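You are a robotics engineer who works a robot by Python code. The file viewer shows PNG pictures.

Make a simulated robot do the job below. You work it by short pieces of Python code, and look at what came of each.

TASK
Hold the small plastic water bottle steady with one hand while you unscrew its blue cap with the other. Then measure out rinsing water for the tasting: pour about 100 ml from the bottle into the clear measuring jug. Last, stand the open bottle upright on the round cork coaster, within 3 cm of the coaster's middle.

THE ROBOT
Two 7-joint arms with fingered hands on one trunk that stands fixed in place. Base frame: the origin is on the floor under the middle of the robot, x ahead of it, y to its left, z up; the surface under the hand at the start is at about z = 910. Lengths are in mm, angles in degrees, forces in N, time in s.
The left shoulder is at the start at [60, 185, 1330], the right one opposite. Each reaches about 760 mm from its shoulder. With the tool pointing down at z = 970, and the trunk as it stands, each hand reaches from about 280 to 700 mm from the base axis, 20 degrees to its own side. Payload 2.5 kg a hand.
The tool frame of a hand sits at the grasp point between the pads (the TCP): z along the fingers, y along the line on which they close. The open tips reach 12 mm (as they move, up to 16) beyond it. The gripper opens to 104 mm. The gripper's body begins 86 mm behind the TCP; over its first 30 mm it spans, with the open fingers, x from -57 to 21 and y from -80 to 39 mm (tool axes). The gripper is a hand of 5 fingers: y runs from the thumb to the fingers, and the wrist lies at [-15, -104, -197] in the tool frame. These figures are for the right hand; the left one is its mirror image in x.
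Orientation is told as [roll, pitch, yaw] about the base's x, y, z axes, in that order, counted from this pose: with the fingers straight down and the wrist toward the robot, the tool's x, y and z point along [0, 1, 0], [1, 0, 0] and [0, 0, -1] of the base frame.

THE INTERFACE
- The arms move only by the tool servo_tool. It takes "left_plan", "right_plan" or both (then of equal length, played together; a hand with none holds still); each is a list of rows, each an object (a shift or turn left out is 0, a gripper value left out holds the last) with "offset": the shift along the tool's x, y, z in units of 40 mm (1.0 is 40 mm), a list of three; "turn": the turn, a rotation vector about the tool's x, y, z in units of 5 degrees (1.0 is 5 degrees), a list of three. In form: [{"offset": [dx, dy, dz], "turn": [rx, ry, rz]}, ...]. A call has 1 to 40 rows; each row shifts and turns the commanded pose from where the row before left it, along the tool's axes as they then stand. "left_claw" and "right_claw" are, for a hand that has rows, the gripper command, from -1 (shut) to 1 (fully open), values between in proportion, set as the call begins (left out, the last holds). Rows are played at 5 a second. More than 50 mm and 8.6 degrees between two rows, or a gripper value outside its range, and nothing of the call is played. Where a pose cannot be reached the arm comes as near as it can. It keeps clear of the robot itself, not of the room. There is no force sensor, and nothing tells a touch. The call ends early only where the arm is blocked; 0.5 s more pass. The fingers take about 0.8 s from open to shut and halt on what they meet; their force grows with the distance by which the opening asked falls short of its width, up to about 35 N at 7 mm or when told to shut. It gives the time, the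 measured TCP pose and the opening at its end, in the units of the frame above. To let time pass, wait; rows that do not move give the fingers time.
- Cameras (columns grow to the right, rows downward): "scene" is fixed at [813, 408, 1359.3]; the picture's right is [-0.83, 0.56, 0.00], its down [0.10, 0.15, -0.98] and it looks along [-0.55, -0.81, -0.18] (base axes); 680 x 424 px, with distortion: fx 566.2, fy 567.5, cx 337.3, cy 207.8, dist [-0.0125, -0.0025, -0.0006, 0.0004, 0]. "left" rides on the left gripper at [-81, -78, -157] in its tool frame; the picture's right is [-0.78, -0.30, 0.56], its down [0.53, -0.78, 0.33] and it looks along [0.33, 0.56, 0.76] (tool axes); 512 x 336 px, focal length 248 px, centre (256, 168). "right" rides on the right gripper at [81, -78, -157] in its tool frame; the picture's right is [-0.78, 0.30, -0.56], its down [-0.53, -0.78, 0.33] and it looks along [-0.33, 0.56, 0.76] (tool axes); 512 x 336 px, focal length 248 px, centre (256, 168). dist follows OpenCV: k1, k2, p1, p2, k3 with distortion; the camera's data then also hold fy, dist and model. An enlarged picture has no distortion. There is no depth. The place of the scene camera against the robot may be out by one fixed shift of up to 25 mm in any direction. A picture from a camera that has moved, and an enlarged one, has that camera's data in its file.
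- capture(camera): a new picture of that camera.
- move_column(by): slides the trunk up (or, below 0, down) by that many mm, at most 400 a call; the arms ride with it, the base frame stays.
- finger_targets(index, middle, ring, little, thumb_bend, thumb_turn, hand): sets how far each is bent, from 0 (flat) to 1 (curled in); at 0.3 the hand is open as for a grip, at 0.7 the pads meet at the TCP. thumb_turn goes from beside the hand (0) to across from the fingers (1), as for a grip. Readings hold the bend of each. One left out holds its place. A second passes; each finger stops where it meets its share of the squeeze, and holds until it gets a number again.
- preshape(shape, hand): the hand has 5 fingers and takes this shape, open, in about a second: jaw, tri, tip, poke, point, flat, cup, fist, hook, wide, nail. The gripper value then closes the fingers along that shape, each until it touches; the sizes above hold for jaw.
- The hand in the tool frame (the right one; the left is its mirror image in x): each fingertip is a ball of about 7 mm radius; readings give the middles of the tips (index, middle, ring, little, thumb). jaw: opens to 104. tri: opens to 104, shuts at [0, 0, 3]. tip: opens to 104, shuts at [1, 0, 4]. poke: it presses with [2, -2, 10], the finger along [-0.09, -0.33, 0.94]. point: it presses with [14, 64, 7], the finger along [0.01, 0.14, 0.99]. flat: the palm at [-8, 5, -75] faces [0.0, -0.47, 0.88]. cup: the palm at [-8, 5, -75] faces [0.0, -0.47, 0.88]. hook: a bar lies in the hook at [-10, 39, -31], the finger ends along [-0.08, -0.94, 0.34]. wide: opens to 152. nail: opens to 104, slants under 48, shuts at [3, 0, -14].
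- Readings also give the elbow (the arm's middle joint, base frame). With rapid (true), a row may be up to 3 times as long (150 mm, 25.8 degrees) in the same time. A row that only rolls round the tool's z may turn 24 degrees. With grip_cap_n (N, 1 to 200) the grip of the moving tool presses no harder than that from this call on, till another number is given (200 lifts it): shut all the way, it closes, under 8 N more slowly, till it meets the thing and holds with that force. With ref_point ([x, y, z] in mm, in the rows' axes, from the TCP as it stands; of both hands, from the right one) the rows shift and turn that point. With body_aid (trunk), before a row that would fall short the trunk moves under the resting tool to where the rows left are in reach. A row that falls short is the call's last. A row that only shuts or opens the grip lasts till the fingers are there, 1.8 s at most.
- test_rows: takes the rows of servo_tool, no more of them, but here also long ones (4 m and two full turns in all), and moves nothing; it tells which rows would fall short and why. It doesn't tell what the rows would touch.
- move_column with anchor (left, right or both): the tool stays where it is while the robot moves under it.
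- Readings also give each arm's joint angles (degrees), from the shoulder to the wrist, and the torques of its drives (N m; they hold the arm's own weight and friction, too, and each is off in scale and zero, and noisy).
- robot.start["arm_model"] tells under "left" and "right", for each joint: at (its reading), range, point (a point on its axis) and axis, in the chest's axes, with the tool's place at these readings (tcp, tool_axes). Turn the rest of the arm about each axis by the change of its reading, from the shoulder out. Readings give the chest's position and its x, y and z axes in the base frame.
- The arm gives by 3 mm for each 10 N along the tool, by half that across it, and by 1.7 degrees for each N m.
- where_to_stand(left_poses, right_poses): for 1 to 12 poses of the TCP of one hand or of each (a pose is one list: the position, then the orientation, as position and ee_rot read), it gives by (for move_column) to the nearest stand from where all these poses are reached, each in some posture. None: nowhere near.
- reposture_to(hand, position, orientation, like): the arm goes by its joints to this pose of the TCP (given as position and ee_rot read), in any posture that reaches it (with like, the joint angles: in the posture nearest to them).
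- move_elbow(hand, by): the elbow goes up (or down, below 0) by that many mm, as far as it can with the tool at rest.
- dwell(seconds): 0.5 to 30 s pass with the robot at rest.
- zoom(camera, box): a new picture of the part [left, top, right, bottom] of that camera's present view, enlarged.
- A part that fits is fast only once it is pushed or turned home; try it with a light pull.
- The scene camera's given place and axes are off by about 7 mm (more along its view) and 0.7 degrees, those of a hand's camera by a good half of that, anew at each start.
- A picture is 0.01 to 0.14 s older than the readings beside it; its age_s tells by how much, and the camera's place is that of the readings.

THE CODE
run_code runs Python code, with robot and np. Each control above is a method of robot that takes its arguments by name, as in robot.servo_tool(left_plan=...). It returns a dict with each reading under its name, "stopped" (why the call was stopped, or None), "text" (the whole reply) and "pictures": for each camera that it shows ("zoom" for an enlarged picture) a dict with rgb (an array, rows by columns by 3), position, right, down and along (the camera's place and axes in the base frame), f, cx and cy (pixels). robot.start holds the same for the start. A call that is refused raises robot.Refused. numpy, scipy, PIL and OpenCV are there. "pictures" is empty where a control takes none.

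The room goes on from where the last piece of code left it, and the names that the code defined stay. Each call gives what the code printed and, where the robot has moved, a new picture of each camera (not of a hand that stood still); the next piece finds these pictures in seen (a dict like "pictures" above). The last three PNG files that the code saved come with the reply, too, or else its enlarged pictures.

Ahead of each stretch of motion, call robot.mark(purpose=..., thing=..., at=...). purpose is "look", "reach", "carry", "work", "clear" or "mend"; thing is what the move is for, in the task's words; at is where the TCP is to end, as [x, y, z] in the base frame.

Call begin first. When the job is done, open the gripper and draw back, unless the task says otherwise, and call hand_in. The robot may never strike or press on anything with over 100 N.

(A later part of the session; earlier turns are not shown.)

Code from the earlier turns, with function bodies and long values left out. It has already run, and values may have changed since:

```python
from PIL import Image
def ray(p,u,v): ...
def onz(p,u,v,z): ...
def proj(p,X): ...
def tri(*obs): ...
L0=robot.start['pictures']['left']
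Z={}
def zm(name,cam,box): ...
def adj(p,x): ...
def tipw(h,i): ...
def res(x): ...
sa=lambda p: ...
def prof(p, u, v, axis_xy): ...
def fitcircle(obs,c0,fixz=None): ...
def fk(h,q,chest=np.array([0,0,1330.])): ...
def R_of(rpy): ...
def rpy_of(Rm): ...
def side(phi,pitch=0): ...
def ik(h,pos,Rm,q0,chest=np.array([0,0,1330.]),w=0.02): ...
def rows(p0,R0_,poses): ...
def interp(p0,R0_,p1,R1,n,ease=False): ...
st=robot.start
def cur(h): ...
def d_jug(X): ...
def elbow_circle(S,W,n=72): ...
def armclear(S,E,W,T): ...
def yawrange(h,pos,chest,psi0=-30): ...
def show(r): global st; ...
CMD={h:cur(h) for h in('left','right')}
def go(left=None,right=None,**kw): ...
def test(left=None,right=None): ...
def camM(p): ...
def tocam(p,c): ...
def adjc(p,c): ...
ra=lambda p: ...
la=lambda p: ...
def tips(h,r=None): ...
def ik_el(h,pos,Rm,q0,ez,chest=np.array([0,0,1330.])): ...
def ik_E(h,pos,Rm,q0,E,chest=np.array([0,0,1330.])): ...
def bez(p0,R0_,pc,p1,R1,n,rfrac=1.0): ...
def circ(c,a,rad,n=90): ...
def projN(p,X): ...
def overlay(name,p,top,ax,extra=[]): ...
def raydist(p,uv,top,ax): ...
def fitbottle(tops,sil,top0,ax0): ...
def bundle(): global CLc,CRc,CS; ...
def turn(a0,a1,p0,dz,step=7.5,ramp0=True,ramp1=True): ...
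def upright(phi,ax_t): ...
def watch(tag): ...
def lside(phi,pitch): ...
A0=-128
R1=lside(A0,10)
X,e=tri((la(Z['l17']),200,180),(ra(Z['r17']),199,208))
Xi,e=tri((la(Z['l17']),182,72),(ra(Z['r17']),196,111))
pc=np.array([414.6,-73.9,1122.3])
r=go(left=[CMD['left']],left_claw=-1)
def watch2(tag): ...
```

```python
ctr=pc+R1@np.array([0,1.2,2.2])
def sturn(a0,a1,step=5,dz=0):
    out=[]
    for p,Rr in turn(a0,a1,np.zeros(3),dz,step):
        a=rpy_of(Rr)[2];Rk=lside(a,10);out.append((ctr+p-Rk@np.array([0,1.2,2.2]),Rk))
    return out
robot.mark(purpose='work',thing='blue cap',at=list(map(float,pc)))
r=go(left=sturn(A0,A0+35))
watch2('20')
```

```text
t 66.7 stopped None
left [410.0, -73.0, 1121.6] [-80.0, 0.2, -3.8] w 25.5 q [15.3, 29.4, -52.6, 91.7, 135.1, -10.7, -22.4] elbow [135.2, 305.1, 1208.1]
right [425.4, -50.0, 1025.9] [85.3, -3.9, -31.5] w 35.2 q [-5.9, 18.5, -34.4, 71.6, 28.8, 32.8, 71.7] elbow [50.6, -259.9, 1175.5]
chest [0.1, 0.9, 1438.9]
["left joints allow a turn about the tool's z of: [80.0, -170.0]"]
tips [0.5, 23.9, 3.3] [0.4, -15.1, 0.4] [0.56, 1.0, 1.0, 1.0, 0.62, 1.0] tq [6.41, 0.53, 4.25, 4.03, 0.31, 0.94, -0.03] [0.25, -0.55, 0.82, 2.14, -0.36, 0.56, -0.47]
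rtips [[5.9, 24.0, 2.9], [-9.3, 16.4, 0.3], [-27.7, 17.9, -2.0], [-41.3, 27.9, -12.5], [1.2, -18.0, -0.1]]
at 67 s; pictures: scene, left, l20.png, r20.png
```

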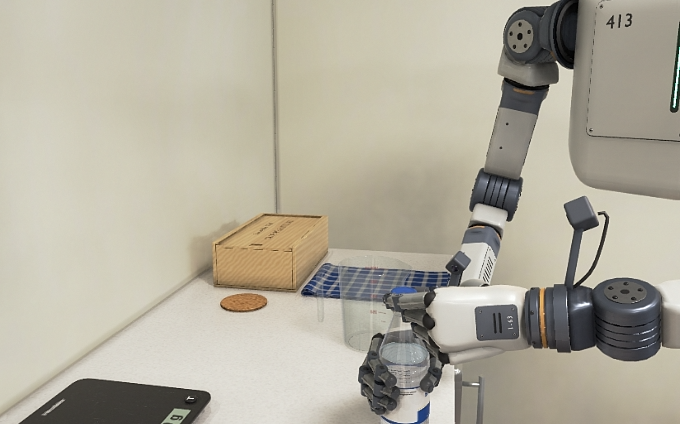

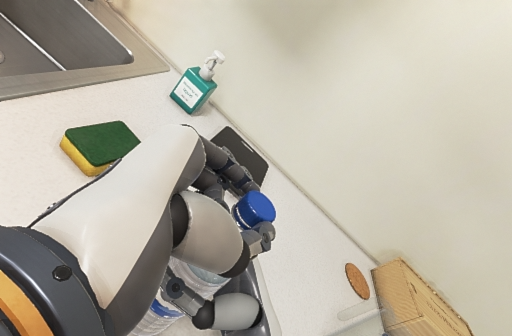

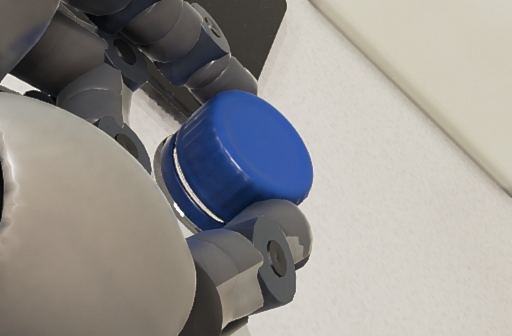

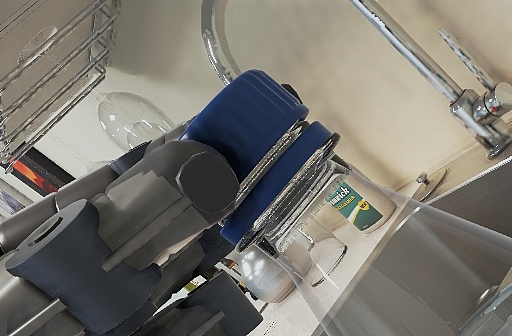

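```python
zm('s20b','scene',[340,260,490,424]);zm('s20','scene',[365,255,455,345])
a=Image.fromarray(Z['r19']['rgb']).crop((150,55,360,265)).resize((630,630),Image.LANCZOS);b=Image.fromarray(Z['r20']['rgb']).crop((150,55,360,265)).resize((630,630),Image.LANCZOS)
im=Image.new('RGB',(1260,630));im.paste(a,(0,0));im.paste(b,(630,0));im=Image.fromarray((255*(np.array(im)/255.)**0.6).astype(np.uint8));im.save('cmp.png')
```

```text
at 67 s; pictures: s20b.png, s20.png, cmp.png
```

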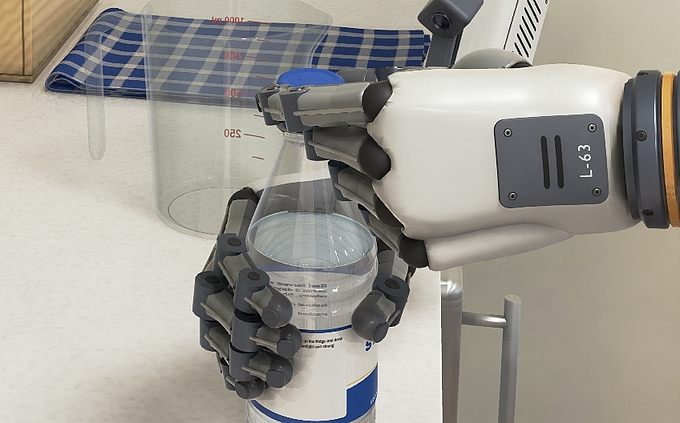

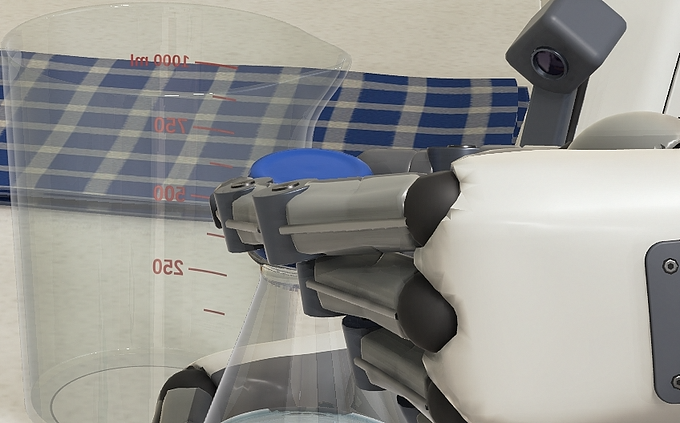

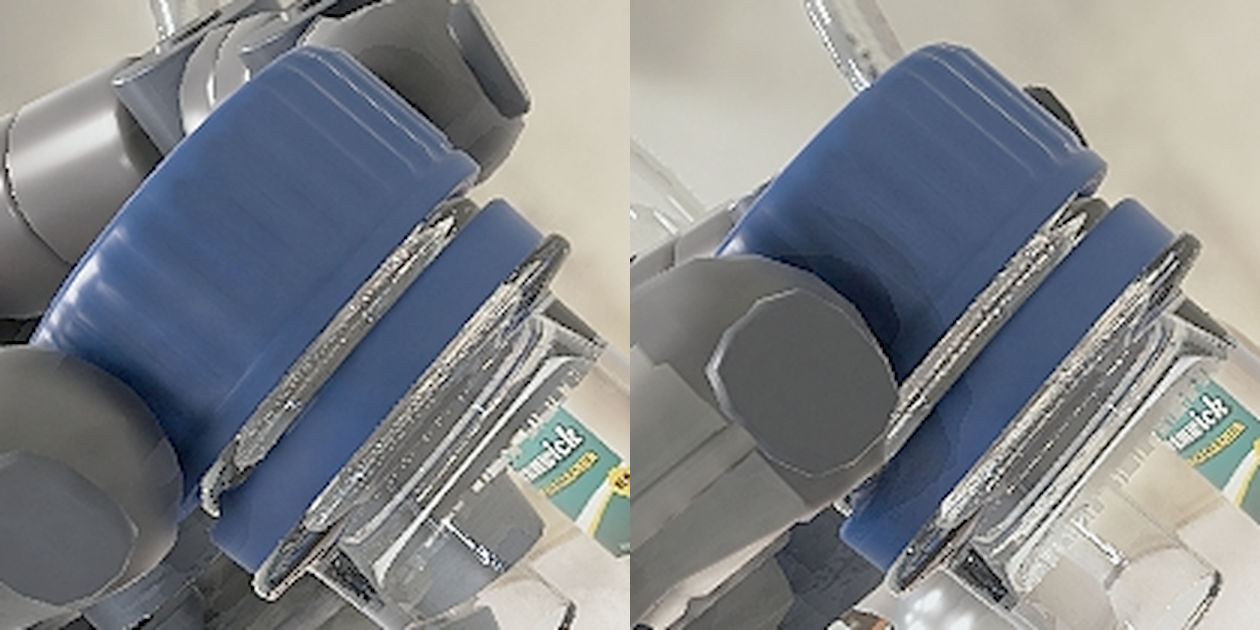

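```python
pr_,Rr_=cur('right');cam=pr_+Rr_@[81,-78,-157];mast=[pr_+Rr_@[x,-78,-157] for x in(20,50,81,100)];print(cam)
for a in(-70,-60,-50,-40):
    Rk=lside(a,10);p=ctr-Rk@np.array([0,1.2,2.2])
    parts={'thumbbase':[-5,-55,-95],'thumbmid':[0,-45,-45],'ring':[15,-78,-160],'wrist':[15,-104,-197],'cam':[-81,-78,-157]}
    print(a,{k:round(min(np.linalg.norm(p+Rk@np.array(v)-m) for m in mast)) for k,v in parts.items()},np.linalg.norm(p+Rk@[15,-104,-197]-pr_-Rr_@[-15,-104,-197]))
test(left=sturn(-93,-48,dz=0.4))
```

```text
[ 275.3 -133.8 1114. ]
-70 {'thumbbase': 137, 'thumbmid': 115, 'ring': 181, 'wrist': 208, 'cam': 190} 268.2603520926773
-60 {'thumbbase': 118, 'thumbmid': 105, 'ring': 157, 'wrist': 183, 'cam': 170} 240.68268955641415
-50 {'thumbbase': 99, 'thumbmid': 96, 'ring': 131, 'wrist': 156, 'cam': 150} 212.94340372726506
-40 {'thumbbase': 80, 'thumbmid': 89, 'ring': 106, 'wrist': 131, 'cam': 131} 186.00043286616568
['every row is in reach', 'left fingertips at the last pose, as now bent (base frame): [[431.0, -62.0, 1121.0], [369.0, -32.0, 1123.0], [361.0, -26.0, 1109.0], [355.0, -22.0, 1098.0], [400.0, -86.0, 1122.0]]']
at 67 s; pictures: scene
```

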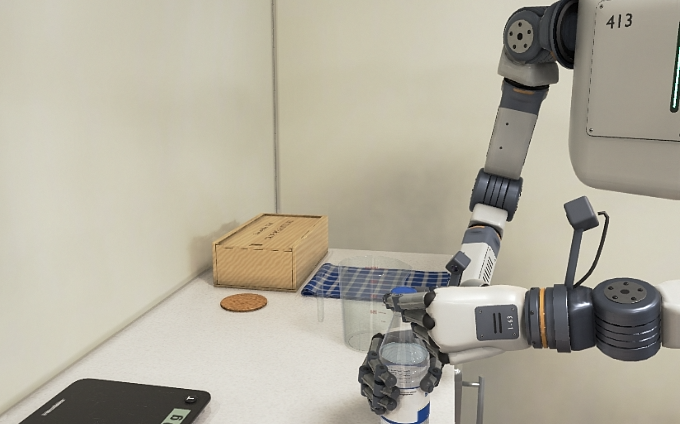

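```python
ctr=ctr+[0,0,0.3]
r=go(left=sturn(-93,-48,dz=0.4))
watch2('21');zm('s21','scene',[365,255,455,345])
```

```text
t 69.5 stopped None
left [409.9, -74.8, 1122.6] [-80.0, 0.2, 42.1] w 25.7 q [-15.7, -1.0, -39.5, 98.2, 89.6, 28.6, -13.4] elbow [1.5, 166.0, 1176.4]
right [423.5, -47.8, 1025.8] [85.2, -4.1, -32.3] w 35.6 q [-6.3, 17.7, -33.9, 71.3, 28.8, 33.0, 70.8] elbow [49.0, -255.4, 1181.4]
chest [-0.4, 0.0, 1439.1]
["left joints allow a turn about the tool's z of: [360.0, 0.0]"]
tips [-0.7, 20.1, 2.8] [-0.8, -16.7, 1.8] [0.59, 1.0, 1.0, 1.0, 0.6, 1.0] tq [2.68, -3.26, 0.0, 6.27, -0.86, 0.43, -0.04] [0.99, 0.48, 1.32, 2.09, -0.14, 0.51, -0.36]
rtips [[5.9, 22.6, 1.9], [-9.3, 16.4, 0.3], [-27.2, 19.2, -2.2], [-41.3, 27.9, -12.5], [1.2, -18.0, -0.1]]
at 69 s; pictures: scene, left, l21.png, r21.png, s21.png
```

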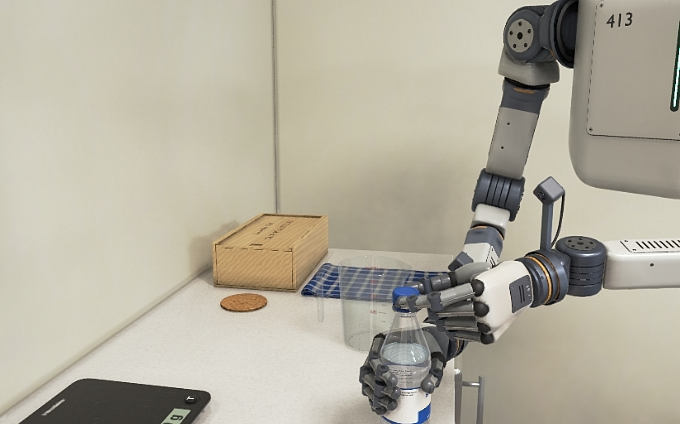

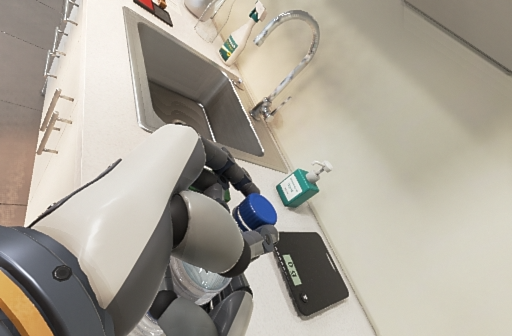

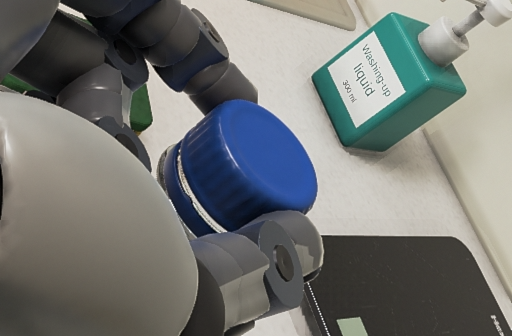

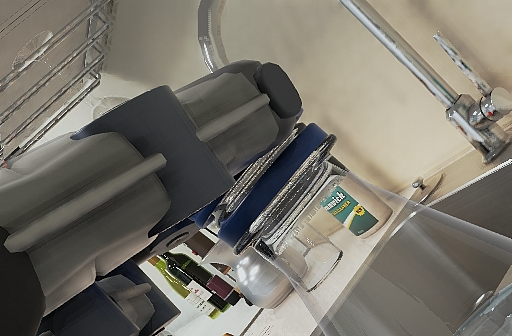

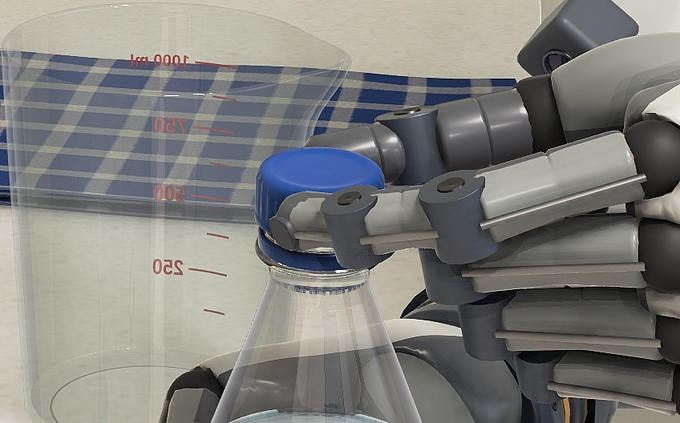

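```python
CAPT=np.array([410.8,-75.5,1124.0])  # commanded TCP for a top grip, deeper than before
p0_,_=CMD['left'];hov=CAPT+[0,0,32]
n=33;path=[]
for i in range(1,n+1):
    t=i/n;s=(t-np.sin(2*np.pi*t)/(2*np.pi)*0.0)
    w=np.ones(n);w[:3]=[0.15,0.45,0.8];w[-3:]=[0.8,0.5,0.2];s=np.cumsum(w)[i-1]/w.sum()
    Rk=lside(-48+(-240+48)*s,10+80*min(1,s*1.15))
    u=min(1,i/4);path.append((p0_+(hov-p0_)*u*u*(3-2*u),Rk))
print(max(np.linalg.norm(r['turn'])*5 for r in rows(*CMD['left'],path)),rpy_of(path[-1][1]))
test(left=path+[(CAPT,path[-1][1])]+turn(-150,60,CAPT,1.7)[::8])
q=np.array(st['left_joint angles'])
for i,(p,r_) in enumerate(path):
    q,e=ik('left',p,r_,q,np.array([0,0,1440.]))
    if i%4==3:print(q,round(e,1),fk('left',q,np.array([0,0,1440.]))[2][[3,5]].ravel())
```

```text
7.119830146771506 [  -0.    0. -150.]
['every row is in reach', 'left fingertips at the last pose, as now bent (base frame): [[427.0, -65.0, 1122.0], [403.0, -68.0, 1184.0], [393.0, -55.0, 1191.0], [385.0, -46.0, 1196.0], [395.0, -85.0, 1123.0]]']
[ -0.7  18.  -49.2 113.6 141.1  35.6 -49.4] 0.0 [  69.9  253.8 1178.4  231.1   50.1 1200.6]
[  59.9   39.6 -100.9  113.1  163.    31.5  -24.9] 0.0 [ 248.9  341.8 1326.   303.5  101.6 1240.7]
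[  87.8   31.5 -122.8  101.   162.4    2.9  -18.5] 0.0 [ 298.4  311.8 1420.1  381.6  110.5 1276.8]
[  92.8   22.1 -123.1   85.4  156.4  -23.7  -26.7] 0.0 [ 316.7  270.8 1441.8  442.4   86.  1307.4]
[  92.8   13.4 -119.5   72.7  150.4  -42.9  -43. ] 0.0 [ 326.8  230.7 1443.2  475.2   47.9 1331.1]
[  92.2    7.9 -115.9   66.3  144.7  -54.6  -63.7] 0.0 [ 330.   204.1 1441.4  483.7   15.9 1346.7]
[  90.4    5.2 -111.9   62.7  140.4  -64.1  -87.7] 0.0 [ 330.6  190.8 1434.7  486.4   -1.8 1353.2]
[  87.3   -5.5 -110.6   44.2  139.6  -83.4 -107.9] 0.0 [ 326.3  140.5 1420.4  507.9  -34.1 1353.2]
at 69 s; pictures: scene
```

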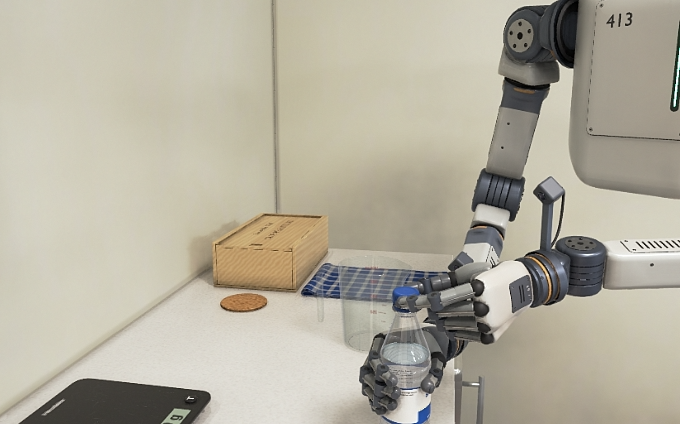

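```python
n=33;w=np.ones(n);w[:3]=[0.15,0.45,0.8];w[-3:]=[0.8,0.5,0.2];ss=np.cumsum(w)/w.sum()
path=[CMD['left']]
for i,s in enumerate(ss,1):
    v=np.clip((s-0.08)/0.85,0,1);v=0.5*v+0.5*v*v*(3-2*v)
    Rk=lside(-48-192*s,10+80*v)
    u=min(1,i/5);path.append((p0_+(hov-p0_)*u*u*(3-2*u),Rk))
print(max(np.linalg.norm(r['turn'])*5 for r in rows(*CMD['left'],path)))
t_=robot.test_rows(left_plan=rows(*CMD['left'],path))['text'];print(t_.split('\n')[0])
if t_.startswith('every'):
    robot.mark(purpose='reach',thing='blue cap',at=list(map(float,CAPT)))
    r=go(left=path,left_claw=0.1)
    r=robot.preshape(shape='tri',hand='left');show(r)
    zm('l22','left',[230,170,380,290]);zm('s22','scene',[365,255,455,345]);zm('r22','right',[130,40,250,156])
```

```text
7.528998611372252
every row is in reach
t 77.4 stopped None
left [407.7, -75.7, 1154.9] [0.3, -0.2, -150.3] w 57.3 q [81.9, -4.1, -96.8, 44.8, 125.2, -88.1, -104.7] elbow [325.2, 143.6, 1397.2]
right [423.6, -49.0, 1025.3] [85.5, -4.3, -32.4] w 34.7 q [-6.8, 17.8, -33.6, 71.9, 28.9, 33.1, 70.5] elbow [46.3, -258.7, 1178.0]
chest [-0.6, -0.2, 1437.8]
["left joints allow a turn about the tool's z of: [20.0, -70.0]"]
t 78.3 stopped None
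left [407.9, -75.6, 1154.8] [0.2, -0.2, -149.9] w 101.1 q [81.9, -4.1, -96.8, 44.8, 125.2, -88.0, -104.5] elbow [325.2, 143.6, 1397.2]
right [423.6, -49.1, 1025.2] [85.5, -4.3, -32.4] w 34.7 q [-6.8, 17.8, -33.6, 71.9, 28.9, 33.1, 70.6] elbow [46.3, -258.7, 1178.0]
chest [-0.6, -0.2, 1437.8]
[]
at 78 s; pictures: scene, left, l22.png, s22.png, r22.png
```

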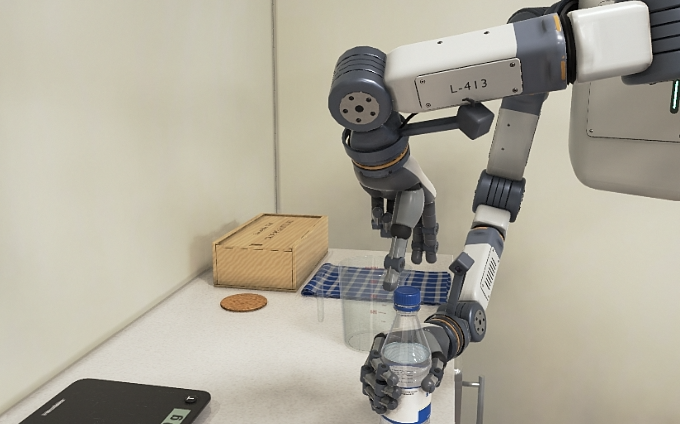

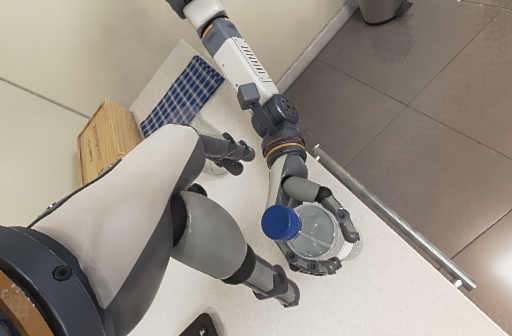

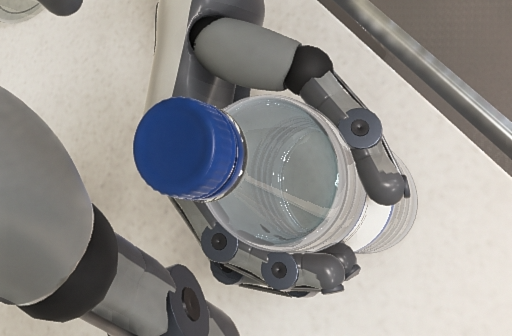

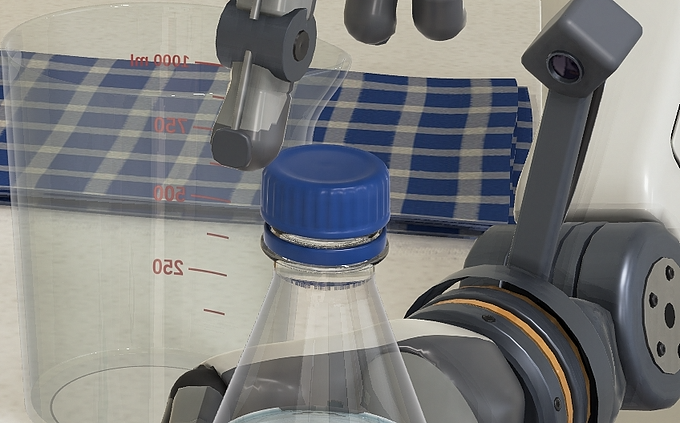

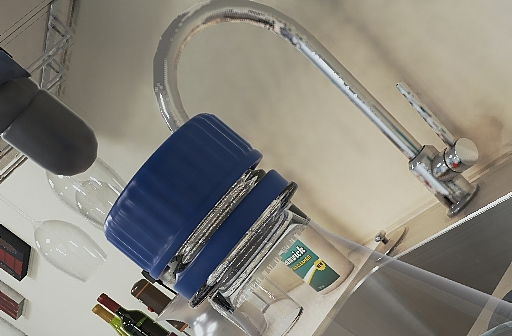

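```python
X3,e=tri((sa(Z['s22']),326,162),(la(Z['l22']),175,146),(ra(Z['r22']),153,171));print(X3,e)
p,_=cur('left');off=CMD['left'][0]-p;print(off)
CAP=np.r_[X3[:2]+0.8*off[:2],X3[2]-4.5+0.8];print(CAP);Rl=R_of([0,0,-150])
robot.mark(purpose='reach',thing='blue cap',at=list(map(float,CAP)))
r=go(left=bez(*CMD['left'],CAP+[0,0,18],CAP,Rl,5),left_claw=-0.12)
zm('l23','left',[200,130,360,270]);zm('s23','scene',[365,255,455,345]);zm('r23','right',[130,40,250,156])
```

```text
[ 409.1  -75.7 1127.8] [1.1, 0.7, 0.7]
[2.9 0.1 1.2]
[ 411.5  -75.6 1124.1]
t 79.8 stopped None
left [408.9, -75.1, 1124.2] [0.2, -0.2, -149.9] w 44.1 q [77.8, -6.4, -97.3, 39.1, 122.9, -87.3, -108.5] elbow [318.5, 136.3, 1377.0]
right [423.6, -49.1, 1025.2] [85.5, -4.3, -32.4] w 34.7 q [-6.8, 17.8, -33.6, 71.9, 28.9, 33.1, 70.5] elbow [46.3, -258.7, 1178.0]
chest [-0.6, -0.2, 1437.8]
["left joints allow a turn about the tool's z of: [10.0, -70.0]"]
at 80 s; pictures: scene, left, l23.png, s23.png, r23.png
```

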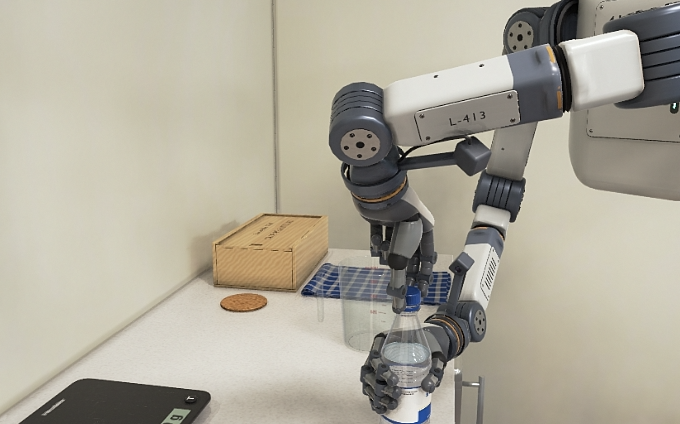

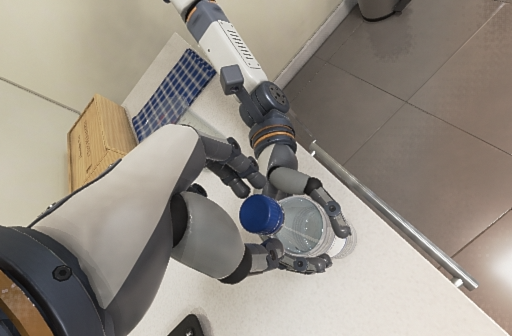

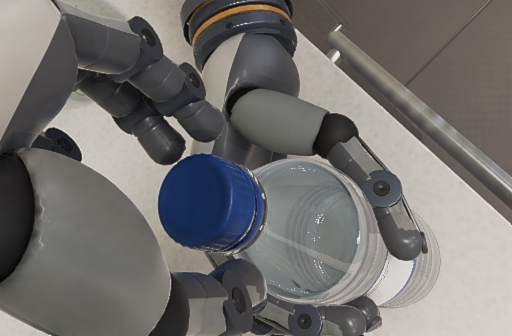

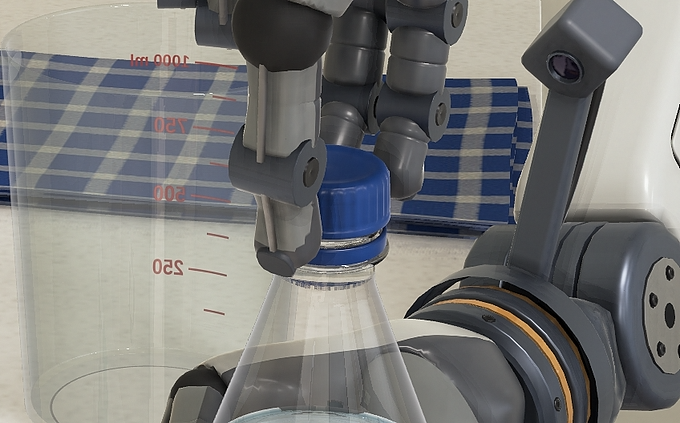

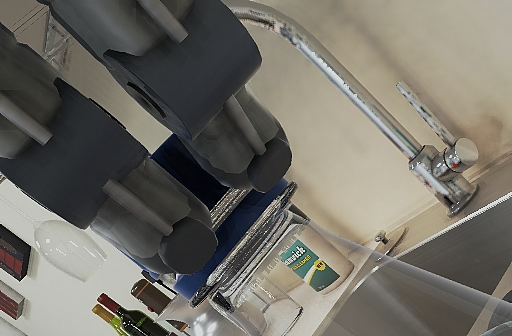

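```python
CAP=CAP+[0,0,0.8]
r=go(left=[(CAP,Rl)],left_claw=-1,grip_cap_n=16);print(r['left_fingertips'])
robot.mark(purpose='work',thing='blue cap',at=list(map(float,CAP)))
r=go(left=turn(-150,-105,CAP,0.5,step=6))
watch('24')
```

```text
t 81.1 stopped None
left [410.5, -74.4, 1123.3] [0.2, -0.2, -149.9] w 24.9 q [78.0, -6.1, -97.2, 39.7, 122.9, -87.2, -108.2] elbow [319.5, 136.6, 1378.7]
right [423.8, -49.2, 1025.3] [85.5, -4.2, -32.4] w 34.8 q [-6.7, 17.8, -33.6, 71.9, 28.9, 33.2, 70.6] elbow [46.3, -258.7, 1178.0]
chest [-0.5, -0.2, 1437.7]
["left joints allow a turn about the tool's z of: [10.0, -70.0]"]
[[-9.9, 18.5, 4.3], [9.8, 18.7, 4.3], [25.3, -7.2, -57.1], [35.8, -9.1, -64.4], [-0.5, -21.1, 2.4]]
t 83.4 stopped None
left [408.1, -74.8, 1125.1] [-0.1, -0.2, -105.2] w 24.0 q [79.7, 15.3, -99.8, 76.9, 114.3, -50.9, -56.7] elbow [322.0, 237.7, 1390.7]
right [424.1, -48.9, 1025.3] [85.4, -4.1, -32.3] w 34.8 q [-6.5, 17.8, -33.8, 71.4, 28.9, 33.4, 70.8] elbow [50.3, -258.8, 1178.7]
chest [0.8, -0.1, 1439.0]
["left joints allow a turn about the tool's z of: [60.0, -20.0]"]
tips [-9.9, 18.5, 4.3] [8.8, 20.1, 3.9] [-0.1, -20.0, 3.3] [0.62, 0.6, 1.0, 1.0, 0.61, 1.0] tq [9.31, -0.44, 4.94, 0.48, 0.55, 0.45, -0.07] [2.71, -0.38, 0.94, 1.78, -0.24, 0.35, -0.34]
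rtips [[5.6, 21.6, 2.0], [-10.6, 17.3, 0.4], [-27.2, 19.2, -2.2], [-42.5, 28.5, -13.4], [1.2, -18.0, -0.1]]
at 83 s; pictures: scene, left, l24.png, s24.png, r24.png
```

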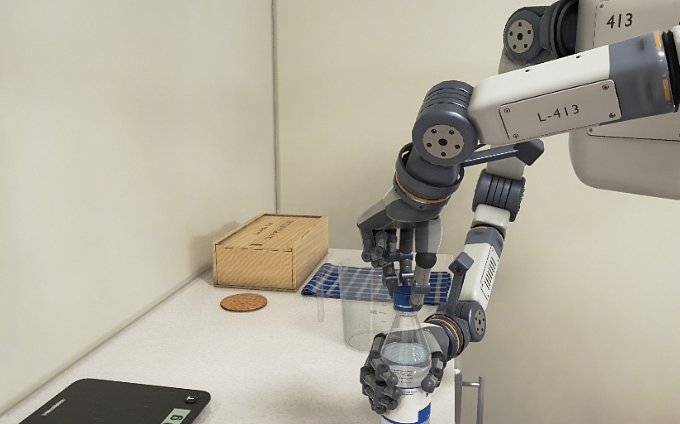

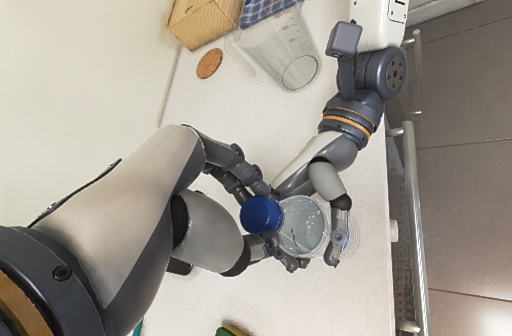

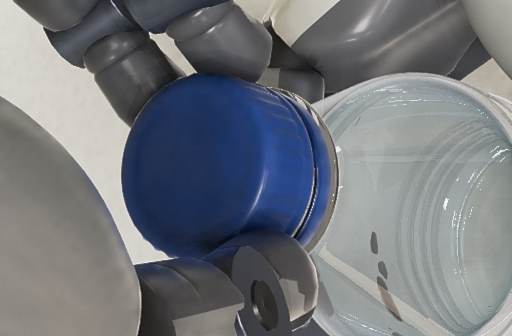

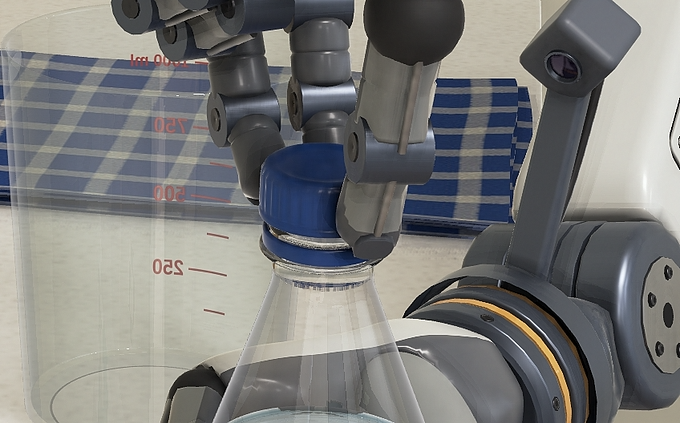

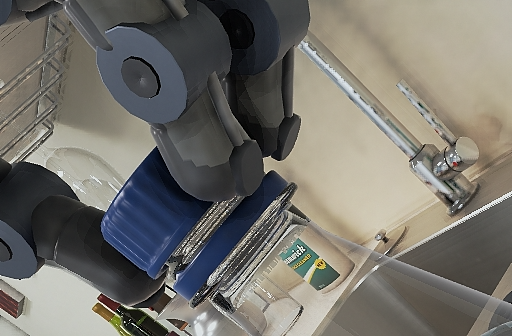

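```python
pl=turn(-105,62,CMD['left'][0],1.8,step=7.5)
t_=robot.test_rows(left_plan=rows(*CMD['left'],pl))['text'];print(t_.split('\n')[0])
if t_.startswith('every'):
    r=go(left=pl);watch('25')
```

```text
every row is in reach
t 88.8 stopped None
left [409.4, -75.2, 1127.8] [-0.1, 0.0, 62.0] w 24.5 q [69.9, -15.3, -92.3, 67.1, 48.7, -115.6, 141.4] elbow [298.4, 95.7, 1350.7]
right [422.8, -48.4, 1025.9] [85.4, -4.4, -32.4] w 34.8 q [-6.4, 17.5, -33.9, 70.9, 28.7, 33.7, 70.7] elbow [44.8, -254.9, 1180.3]
chest [-1.0, -0.2, 1440.1]
["left joints allow a turn about the tool's z of: [130.0, -20.0]"]
tips [-9.9, 18.5, 4.3] [9.1, 18.1, 2.9] [-1.3, -19.5, 3.1] [0.62, 0.61, 1.0, 1.0, 0.61, 1.0] tq [7.33, -2.86, 3.15, 1.36, -0.35, -0.93, -0.03] [2.33, 0.71, 1.77, 2.21, 0.1, 0.09, -0.32]
rtips [[7.1, 21.8, 1.5], [-10.2, 17.0, -0.3], [-27.2, 19.2, -2.2], [-41.7, 29.8, -13.3], [1.2, -18.0, -0.1]]
at 89 s; pictures: scene, left, l25.png, s25.png, r25.png
```

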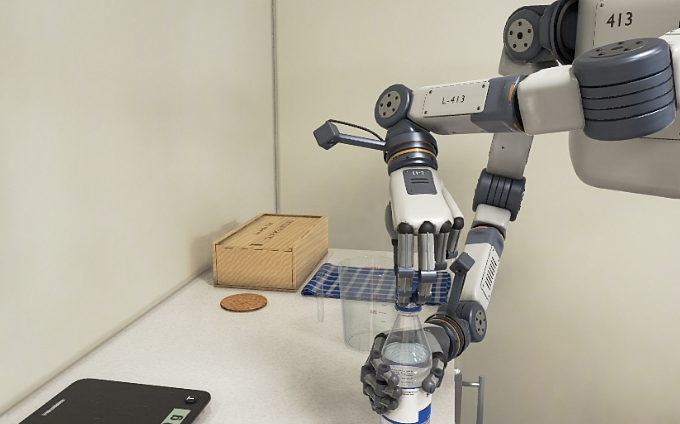

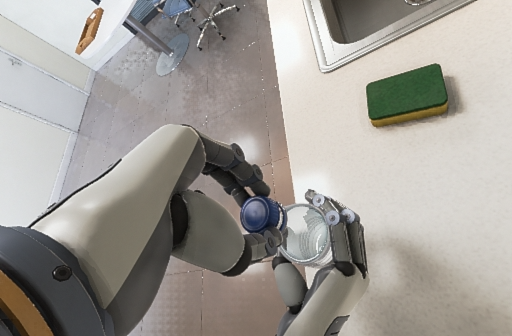

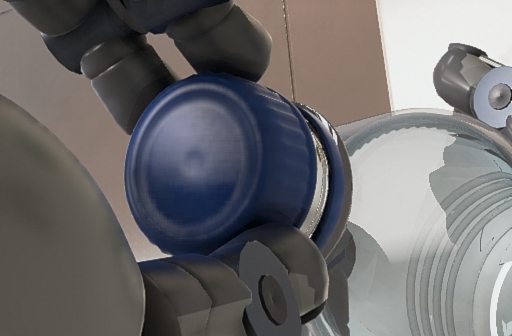

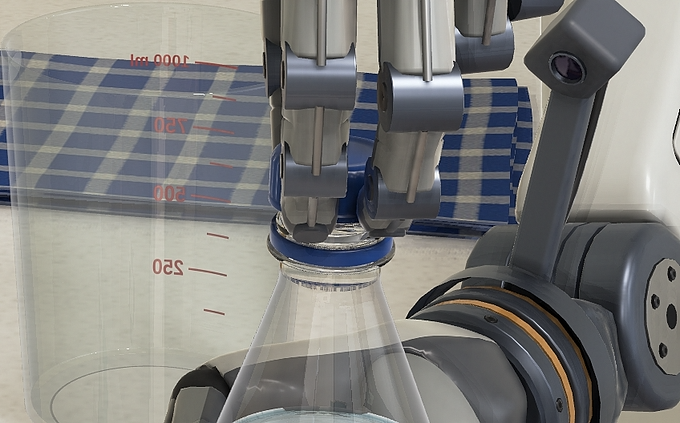

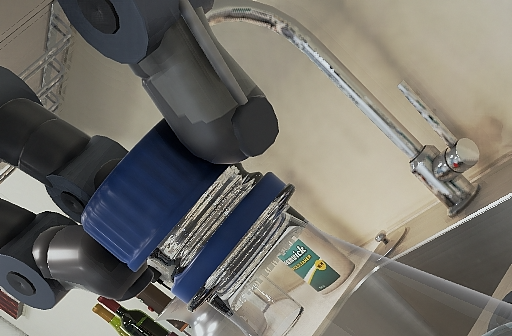

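```python
p,Rc=CMD['left']
r=go(left=interp(p,Rc,p+[0,0,3],Rc,2));watch('26')
```

```text
t 89.5 stopped None
left [409.8, -75.6, 1130.7] [0.0, -0.1, 62.1] w 23.9 q [70.1, -15.2, -92.0, 67.3, 48.7, -115.9, 141.3] elbow [300.5, 97.1, 1353.1]
right [422.9, -48.6, 1025.9] [85.4, -4.3, -32.4] w 34.8 q [-6.4, 17.6, -33.9, 70.9, 28.8, 33.7, 70.7] elbow [44.8, -254.9, 1180.3]
chest [-1.0, -0.2, 1440.0]
["left joints allow a turn about the tool's z of: [130.0, -20.0]"]
tips [-8.7, 18.2, 2.9] [8.8, 19.1, 4.2] [0.6, -19.8, 2.7] [0.62, 0.61, 1.0, 1.0, 0.61, 1.0] tq [7.51, -2.93, 2.76, 1.41, -0.45, -0.66, -0.07] [2.44, 0.58, 1.55, 2.24, 0.01, 0.13, -0.33]
rtips [[7.1, 21.8, 1.5], [-10.2, 17.0, -0.3], [-27.2, 19.2, -2.2], [-41.7, 29.8, -13.3], [1.2, -18.0, -0.1]]
at 90 s; pictures: scene, l26.png, s26.png, r26.png
```

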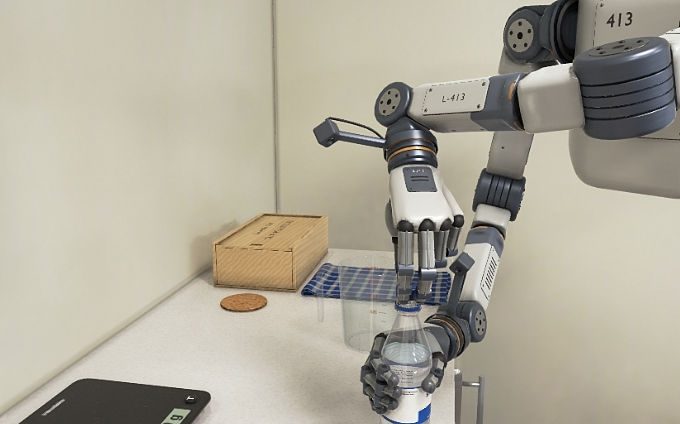

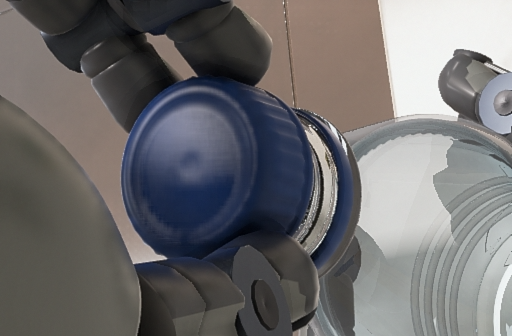

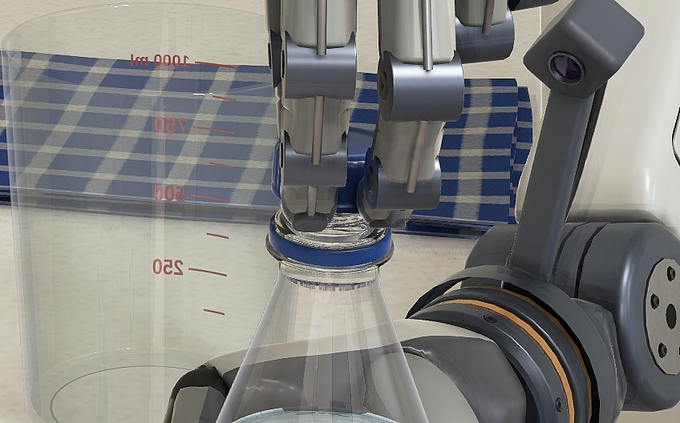

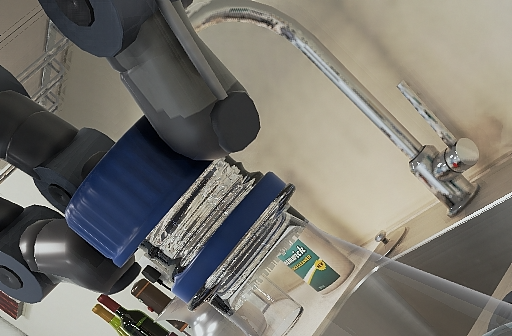

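```python
print('sponge',onz(la(L0),336,180,935),'sink corner',onz(la(L0),280,210,910))
D=np.array([494,20,936.]);p0_,Rc=CMD['left']
from scipy.interpolate import CubicSpline,PchipInterpolator
def smooth(n,k=3):
    w=np.ones(n);ramp=(np.arange(k)+0.5)/k;w[:k]=ramp;w[-k:]=ramp[::-1];return np.cumsum(w)/w.sum()
key=[0,0.17,0.5,0.72,1];KP=np.array([p0_,p0_+[0,0,26],[470,-5,1140],[492,18,1060],D]);sp=PchipInterpolator(key,KP);ya=PchipInterpolator([0,0.1,0.85,1],[62,60,-52,-58])
path=[(sp(s),R_of([0,0,float(ya(s))])) for s in smooth(26)]
rr=rows(*CMD['left'],path);print(max(np.linalg.norm(r['turn'])*5 for r in rr),max(np.linalg.norm(r['offset'])*40 for r in rr))
hp=np.array([[0,0,10],[-9,28,4],[9,28,4],[0,-28,4],[0,-50,-50],[-10,-70,-95],[40,40,-40],[-15,50,-50],[-81,-78,-157],[-100,-78,-157],[15,-104,-197]])
for p,Rk in path[3:]:
    X=p+hp@Rk.T;d=np.hypot(np.maximum(np.linalg.norm(X[:,:2]-[409,-76],axis=1)-np.where(X[:,2]>1090,17,50),0),np.maximum(X[:,2]-1127,0));print(round(d.min()),end=' ')
t_=robot.test_rows(left_plan=rows(*CMD['left'],path+[(D-[0,0,15],path[-1][1])]))['text'];print(t_.split('\n')[0])
```

```text
sponge [633.7 -46.6 935. ] sink corner [651.9 119.3 910. ]
8.807008653809337 20.43520364798367
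15 19 19 18 18 21 22 34 49 61 73 84 67 71 71 69 66 64 62 60 59 59 59 every row is in reach
at 90 s; pictures: scene
```

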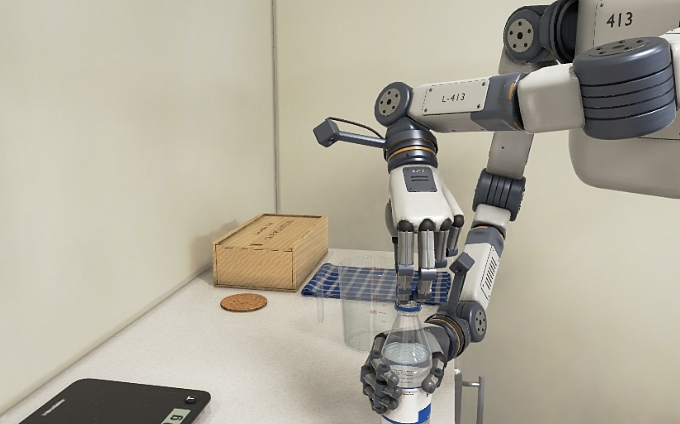

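```python
path=[(sp(s),R_of([0,0,float(ya(s))])) for s in smooth(28)]
robot.mark(purpose='carry',thing='blue cap',at=[494.,20.,922.])
r=go(left=path);print(r['left_fingertips'],r['left_joint torques'])
zm('l27','left',[200,150,330,260]);zm('s27','scene',[365,255,455,345]);zm('r27','right',[130,60,250,176])
```

```text
t 95.6 stopped None
left [492.6, 21.3, 936.7] [-0.2, -0.2, -57.8] w 23.2 q [56.6, 15.1, -102.7, 47.6, 109.2, -20.3, -44.1] elbow [279.4, 238.3, 1292.2]
right [423.6, -50.1, 1026.9] [85.5, -4.3, -32.4] w 34.3 q [-6.2, 17.6, -34.0, 70.4, 28.7, 34.1, 71.0] elbow [46.5, -255.7, 1178.6]
chest [-0.4, 0.3, 1442.8]
["left joints allow a turn about the tool's z of: [20.0, 0.0]"]
[[-8.2, 18.3, 4.4], [10.4, 20.1, 3.7], [25.5, -4.1, -66.3], [37.1, -6.0, -70.2], [0.6, -19.8, 2.7]] [8.92, -0.97, 2.81, 1.45, 0.13, 0.5, -0.04]
at 96 s; pictures: scene, left, l27.png, s27.png, r27.png
```

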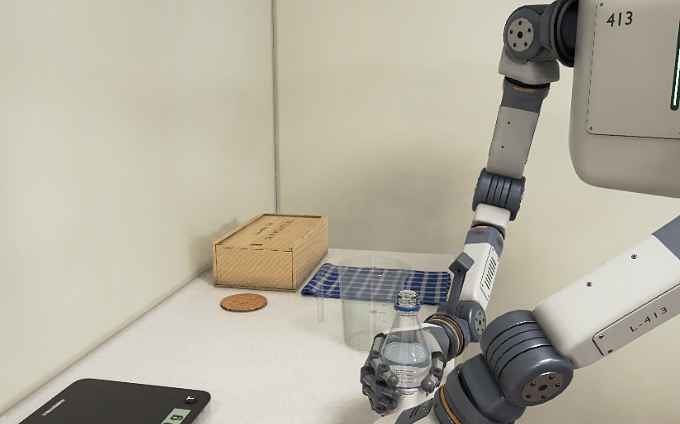

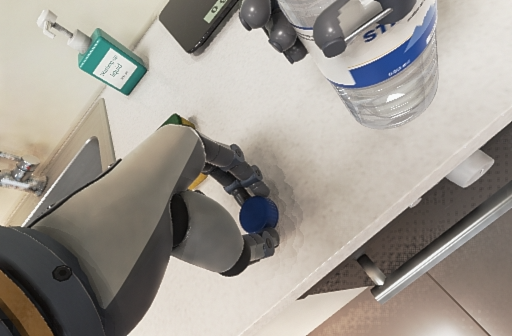

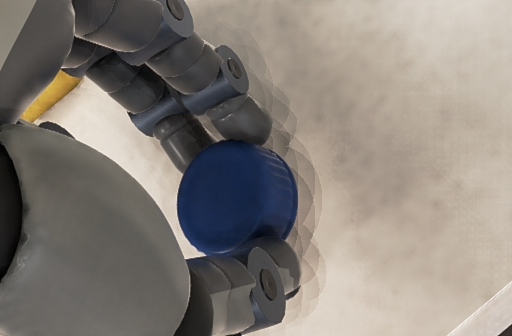

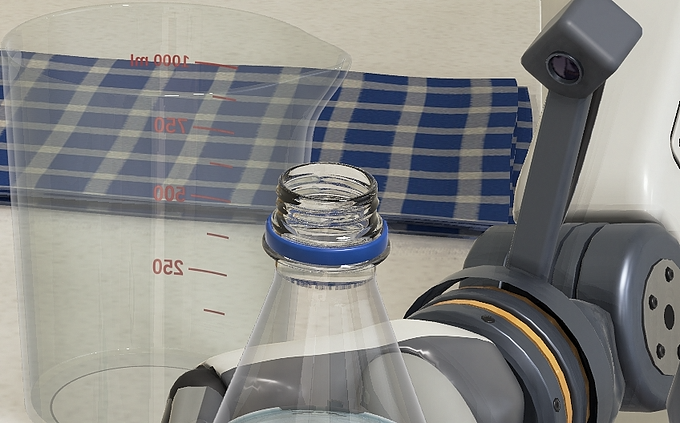

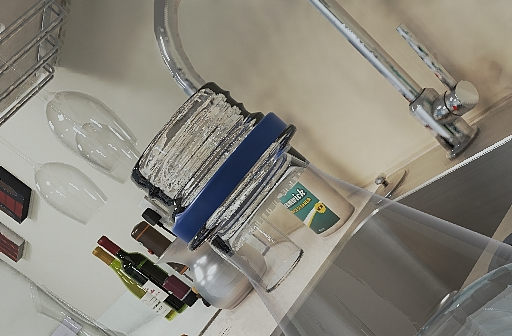

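```python
zm('l27b','left',[290,0,460,140]);zm('s27b','scene',[360,280,460,400])
print(tri((sa(Z['s27']),328,181),(ra(Z['r27']),168,130)))
```

```text
(array([ 408.9,  -76. , 1124.5]), [0.6, 0.6])
at 96 s; pictures: l27b.png, s27b.png
```

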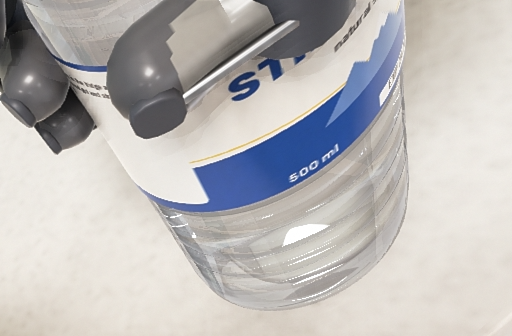

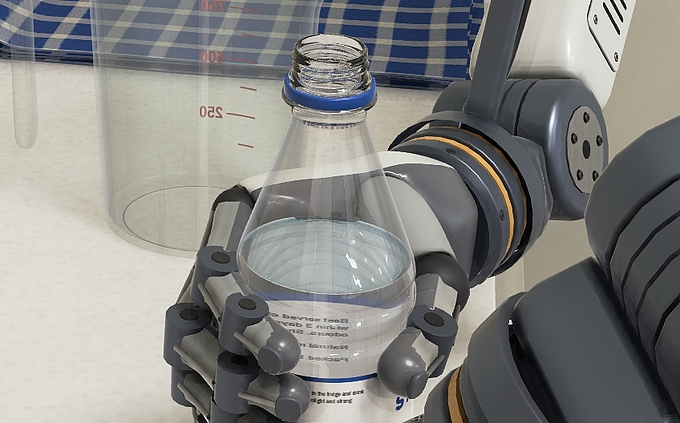

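```python
pL=la(Z['l27b'])
print('label bottom',fitcircle([(pL,[(145,192),(175,209),(215,211),(280,197),(340,160),(385,105),(403,60)])],[409,-76,31.5,980],979.5))
for z in(908,910,912,914):print(z,fitcircle([(pL,[(225,300),(250,310),(290,309),(330,298),(365,277),(392,245)])],[409,-76,28,z],z))
for uv in[(150,205),(170,240),(195,275),(408,190),(407,140),(404,80)]:print(uv,prof(pL,*uv,(408.5,-76)))
```

```text
label bottom (array([404.9, -70.9,  28.7, 980. ]), array([-0.2,  0.3, -0. ,  0.3, -0.1, -0.5,  0.3]))
908 (array([405.8, -84.5,  30.3, 908. ]), array([-0.2,  0.3, -0.2, -0.1,  0.1,  0. ]))
910 (array([405.5, -83.1,  30. , 910. ]), array([-0.2,  0.3, -0.2, -0.1,  0.1,  0. ]))
912 (array([405.3, -81.7,  29.7, 912. ]), array([-0.1,  0.3, -0.2, -0.1,  0.1,  0. ]))
914 (array([405. , -80.4,  29.3, 914. ]), array([-0.1,  0.3, -0.2, -0.1,  0.1,  0. ]))
(150, 205) (-27.0, 959.6)
(170, 240) (-26.8, 941.5)
(195, 275) (-25.2, 918.4)
(408, 190) (33.9, 929.4)
(407, 140) (33.6, 949.0)
(404, 80) (33.0, 968.2)
at 96 s; pictures: none, as the robot has not moved
```

```python
p,Rc=CMD['left']
r=go(left=interp(p,Rc,p+[0,0,-13.5],Rc,5,ease=True));print(r['left_fingertips'],r['left_joint torques'])
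zm('l28','left',[200,150,330,260])
```

```text
t 96.7 stopped None
left [492.5, 20.7, 923.3] [-0.2, -0.2, -57.8] w 23.2 q [53.3, 12.5, -98.2, 41.5, 111.3, -22.0, -51.2] elbow [271.6, 225.9, 1279.6]
right [423.6, -50.1, 1026.9] [85.5, -4.3, -32.4] w 34.3 q [-6.3, 17.6, -34.0, 70.5, 28.7, 34.0, 70.9] elbow [46.5, -255.7, 1178.6]
chest [-0.3, 0.2, 1442.8]
["left joints allow a turn about the tool's z of: [10.0, 0.0]"]
[[-8.2, 18.3, 4.4], [10.4, 20.1, 3.7], [25.5, -4.1, -66.3], [37.1, -6.0, -70.2], [0.6, -19.8, 2.7]] [9.07, -1.41, 2.69, 1.6, 0.27, 0.38, -0.02]
at 97 s; pictures: scene, left, l28.png
```

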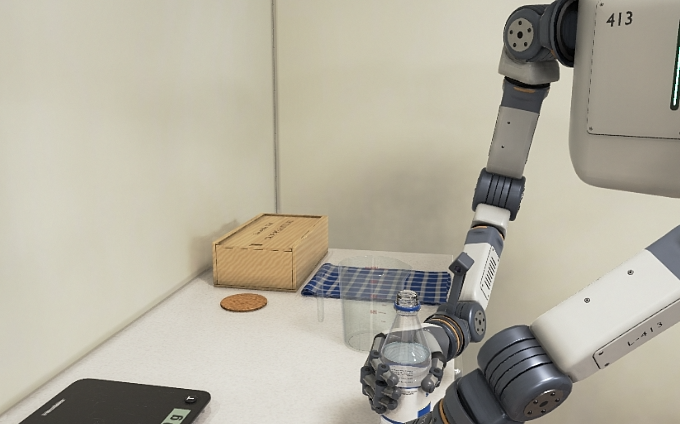

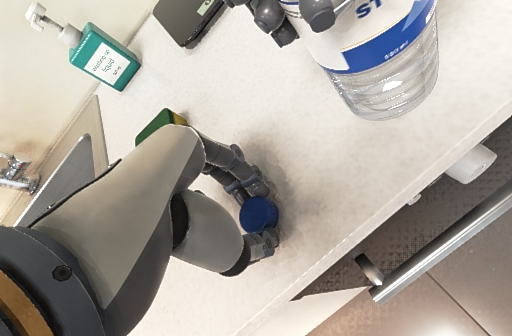

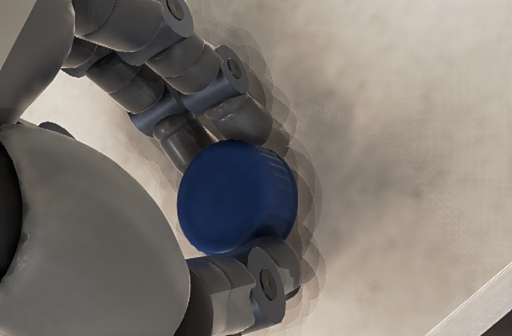

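```python
p,Rc=CMD['left']
r=go(left=interp(p,Rc,p+[0,0,-2.5],Rc,2));print(r['left_fingertips'],r['left_joint torques'])
```

```text
t 97.6 stopped None
left [492.0, 18.1, 922.7] [-0.2, -0.1, -57.8] w 23.3 q [53.1, 11.9, -97.8, 40.6, 111.4, -22.2, -51.7] elbow [273.7, 222.5, 1276.8]
right [423.2, -50.2, 1027.0] [85.5, -4.3, -32.4] w 34.5 q [-6.2, 17.6, -34.1, 70.4, 28.7, 34.1, 71.0] elbow [49.3, -254.9, 1180.6]
chest [-0.8, 0.3, 1442.9]
["left joints allow a turn about the tool's z of: [10.0, 0.0]"]
[[-8.2, 18.3, 4.4], [8.7, 18.8, 4.2], [25.5, -4.1, -66.3], [37.1, -6.0, -70.2], [0.6, -19.8, 2.7]] [8.32, -1.66, 1.79, 1.42, 0.08, 0.4, -0.04]
at 98 s; pictures: scene
```

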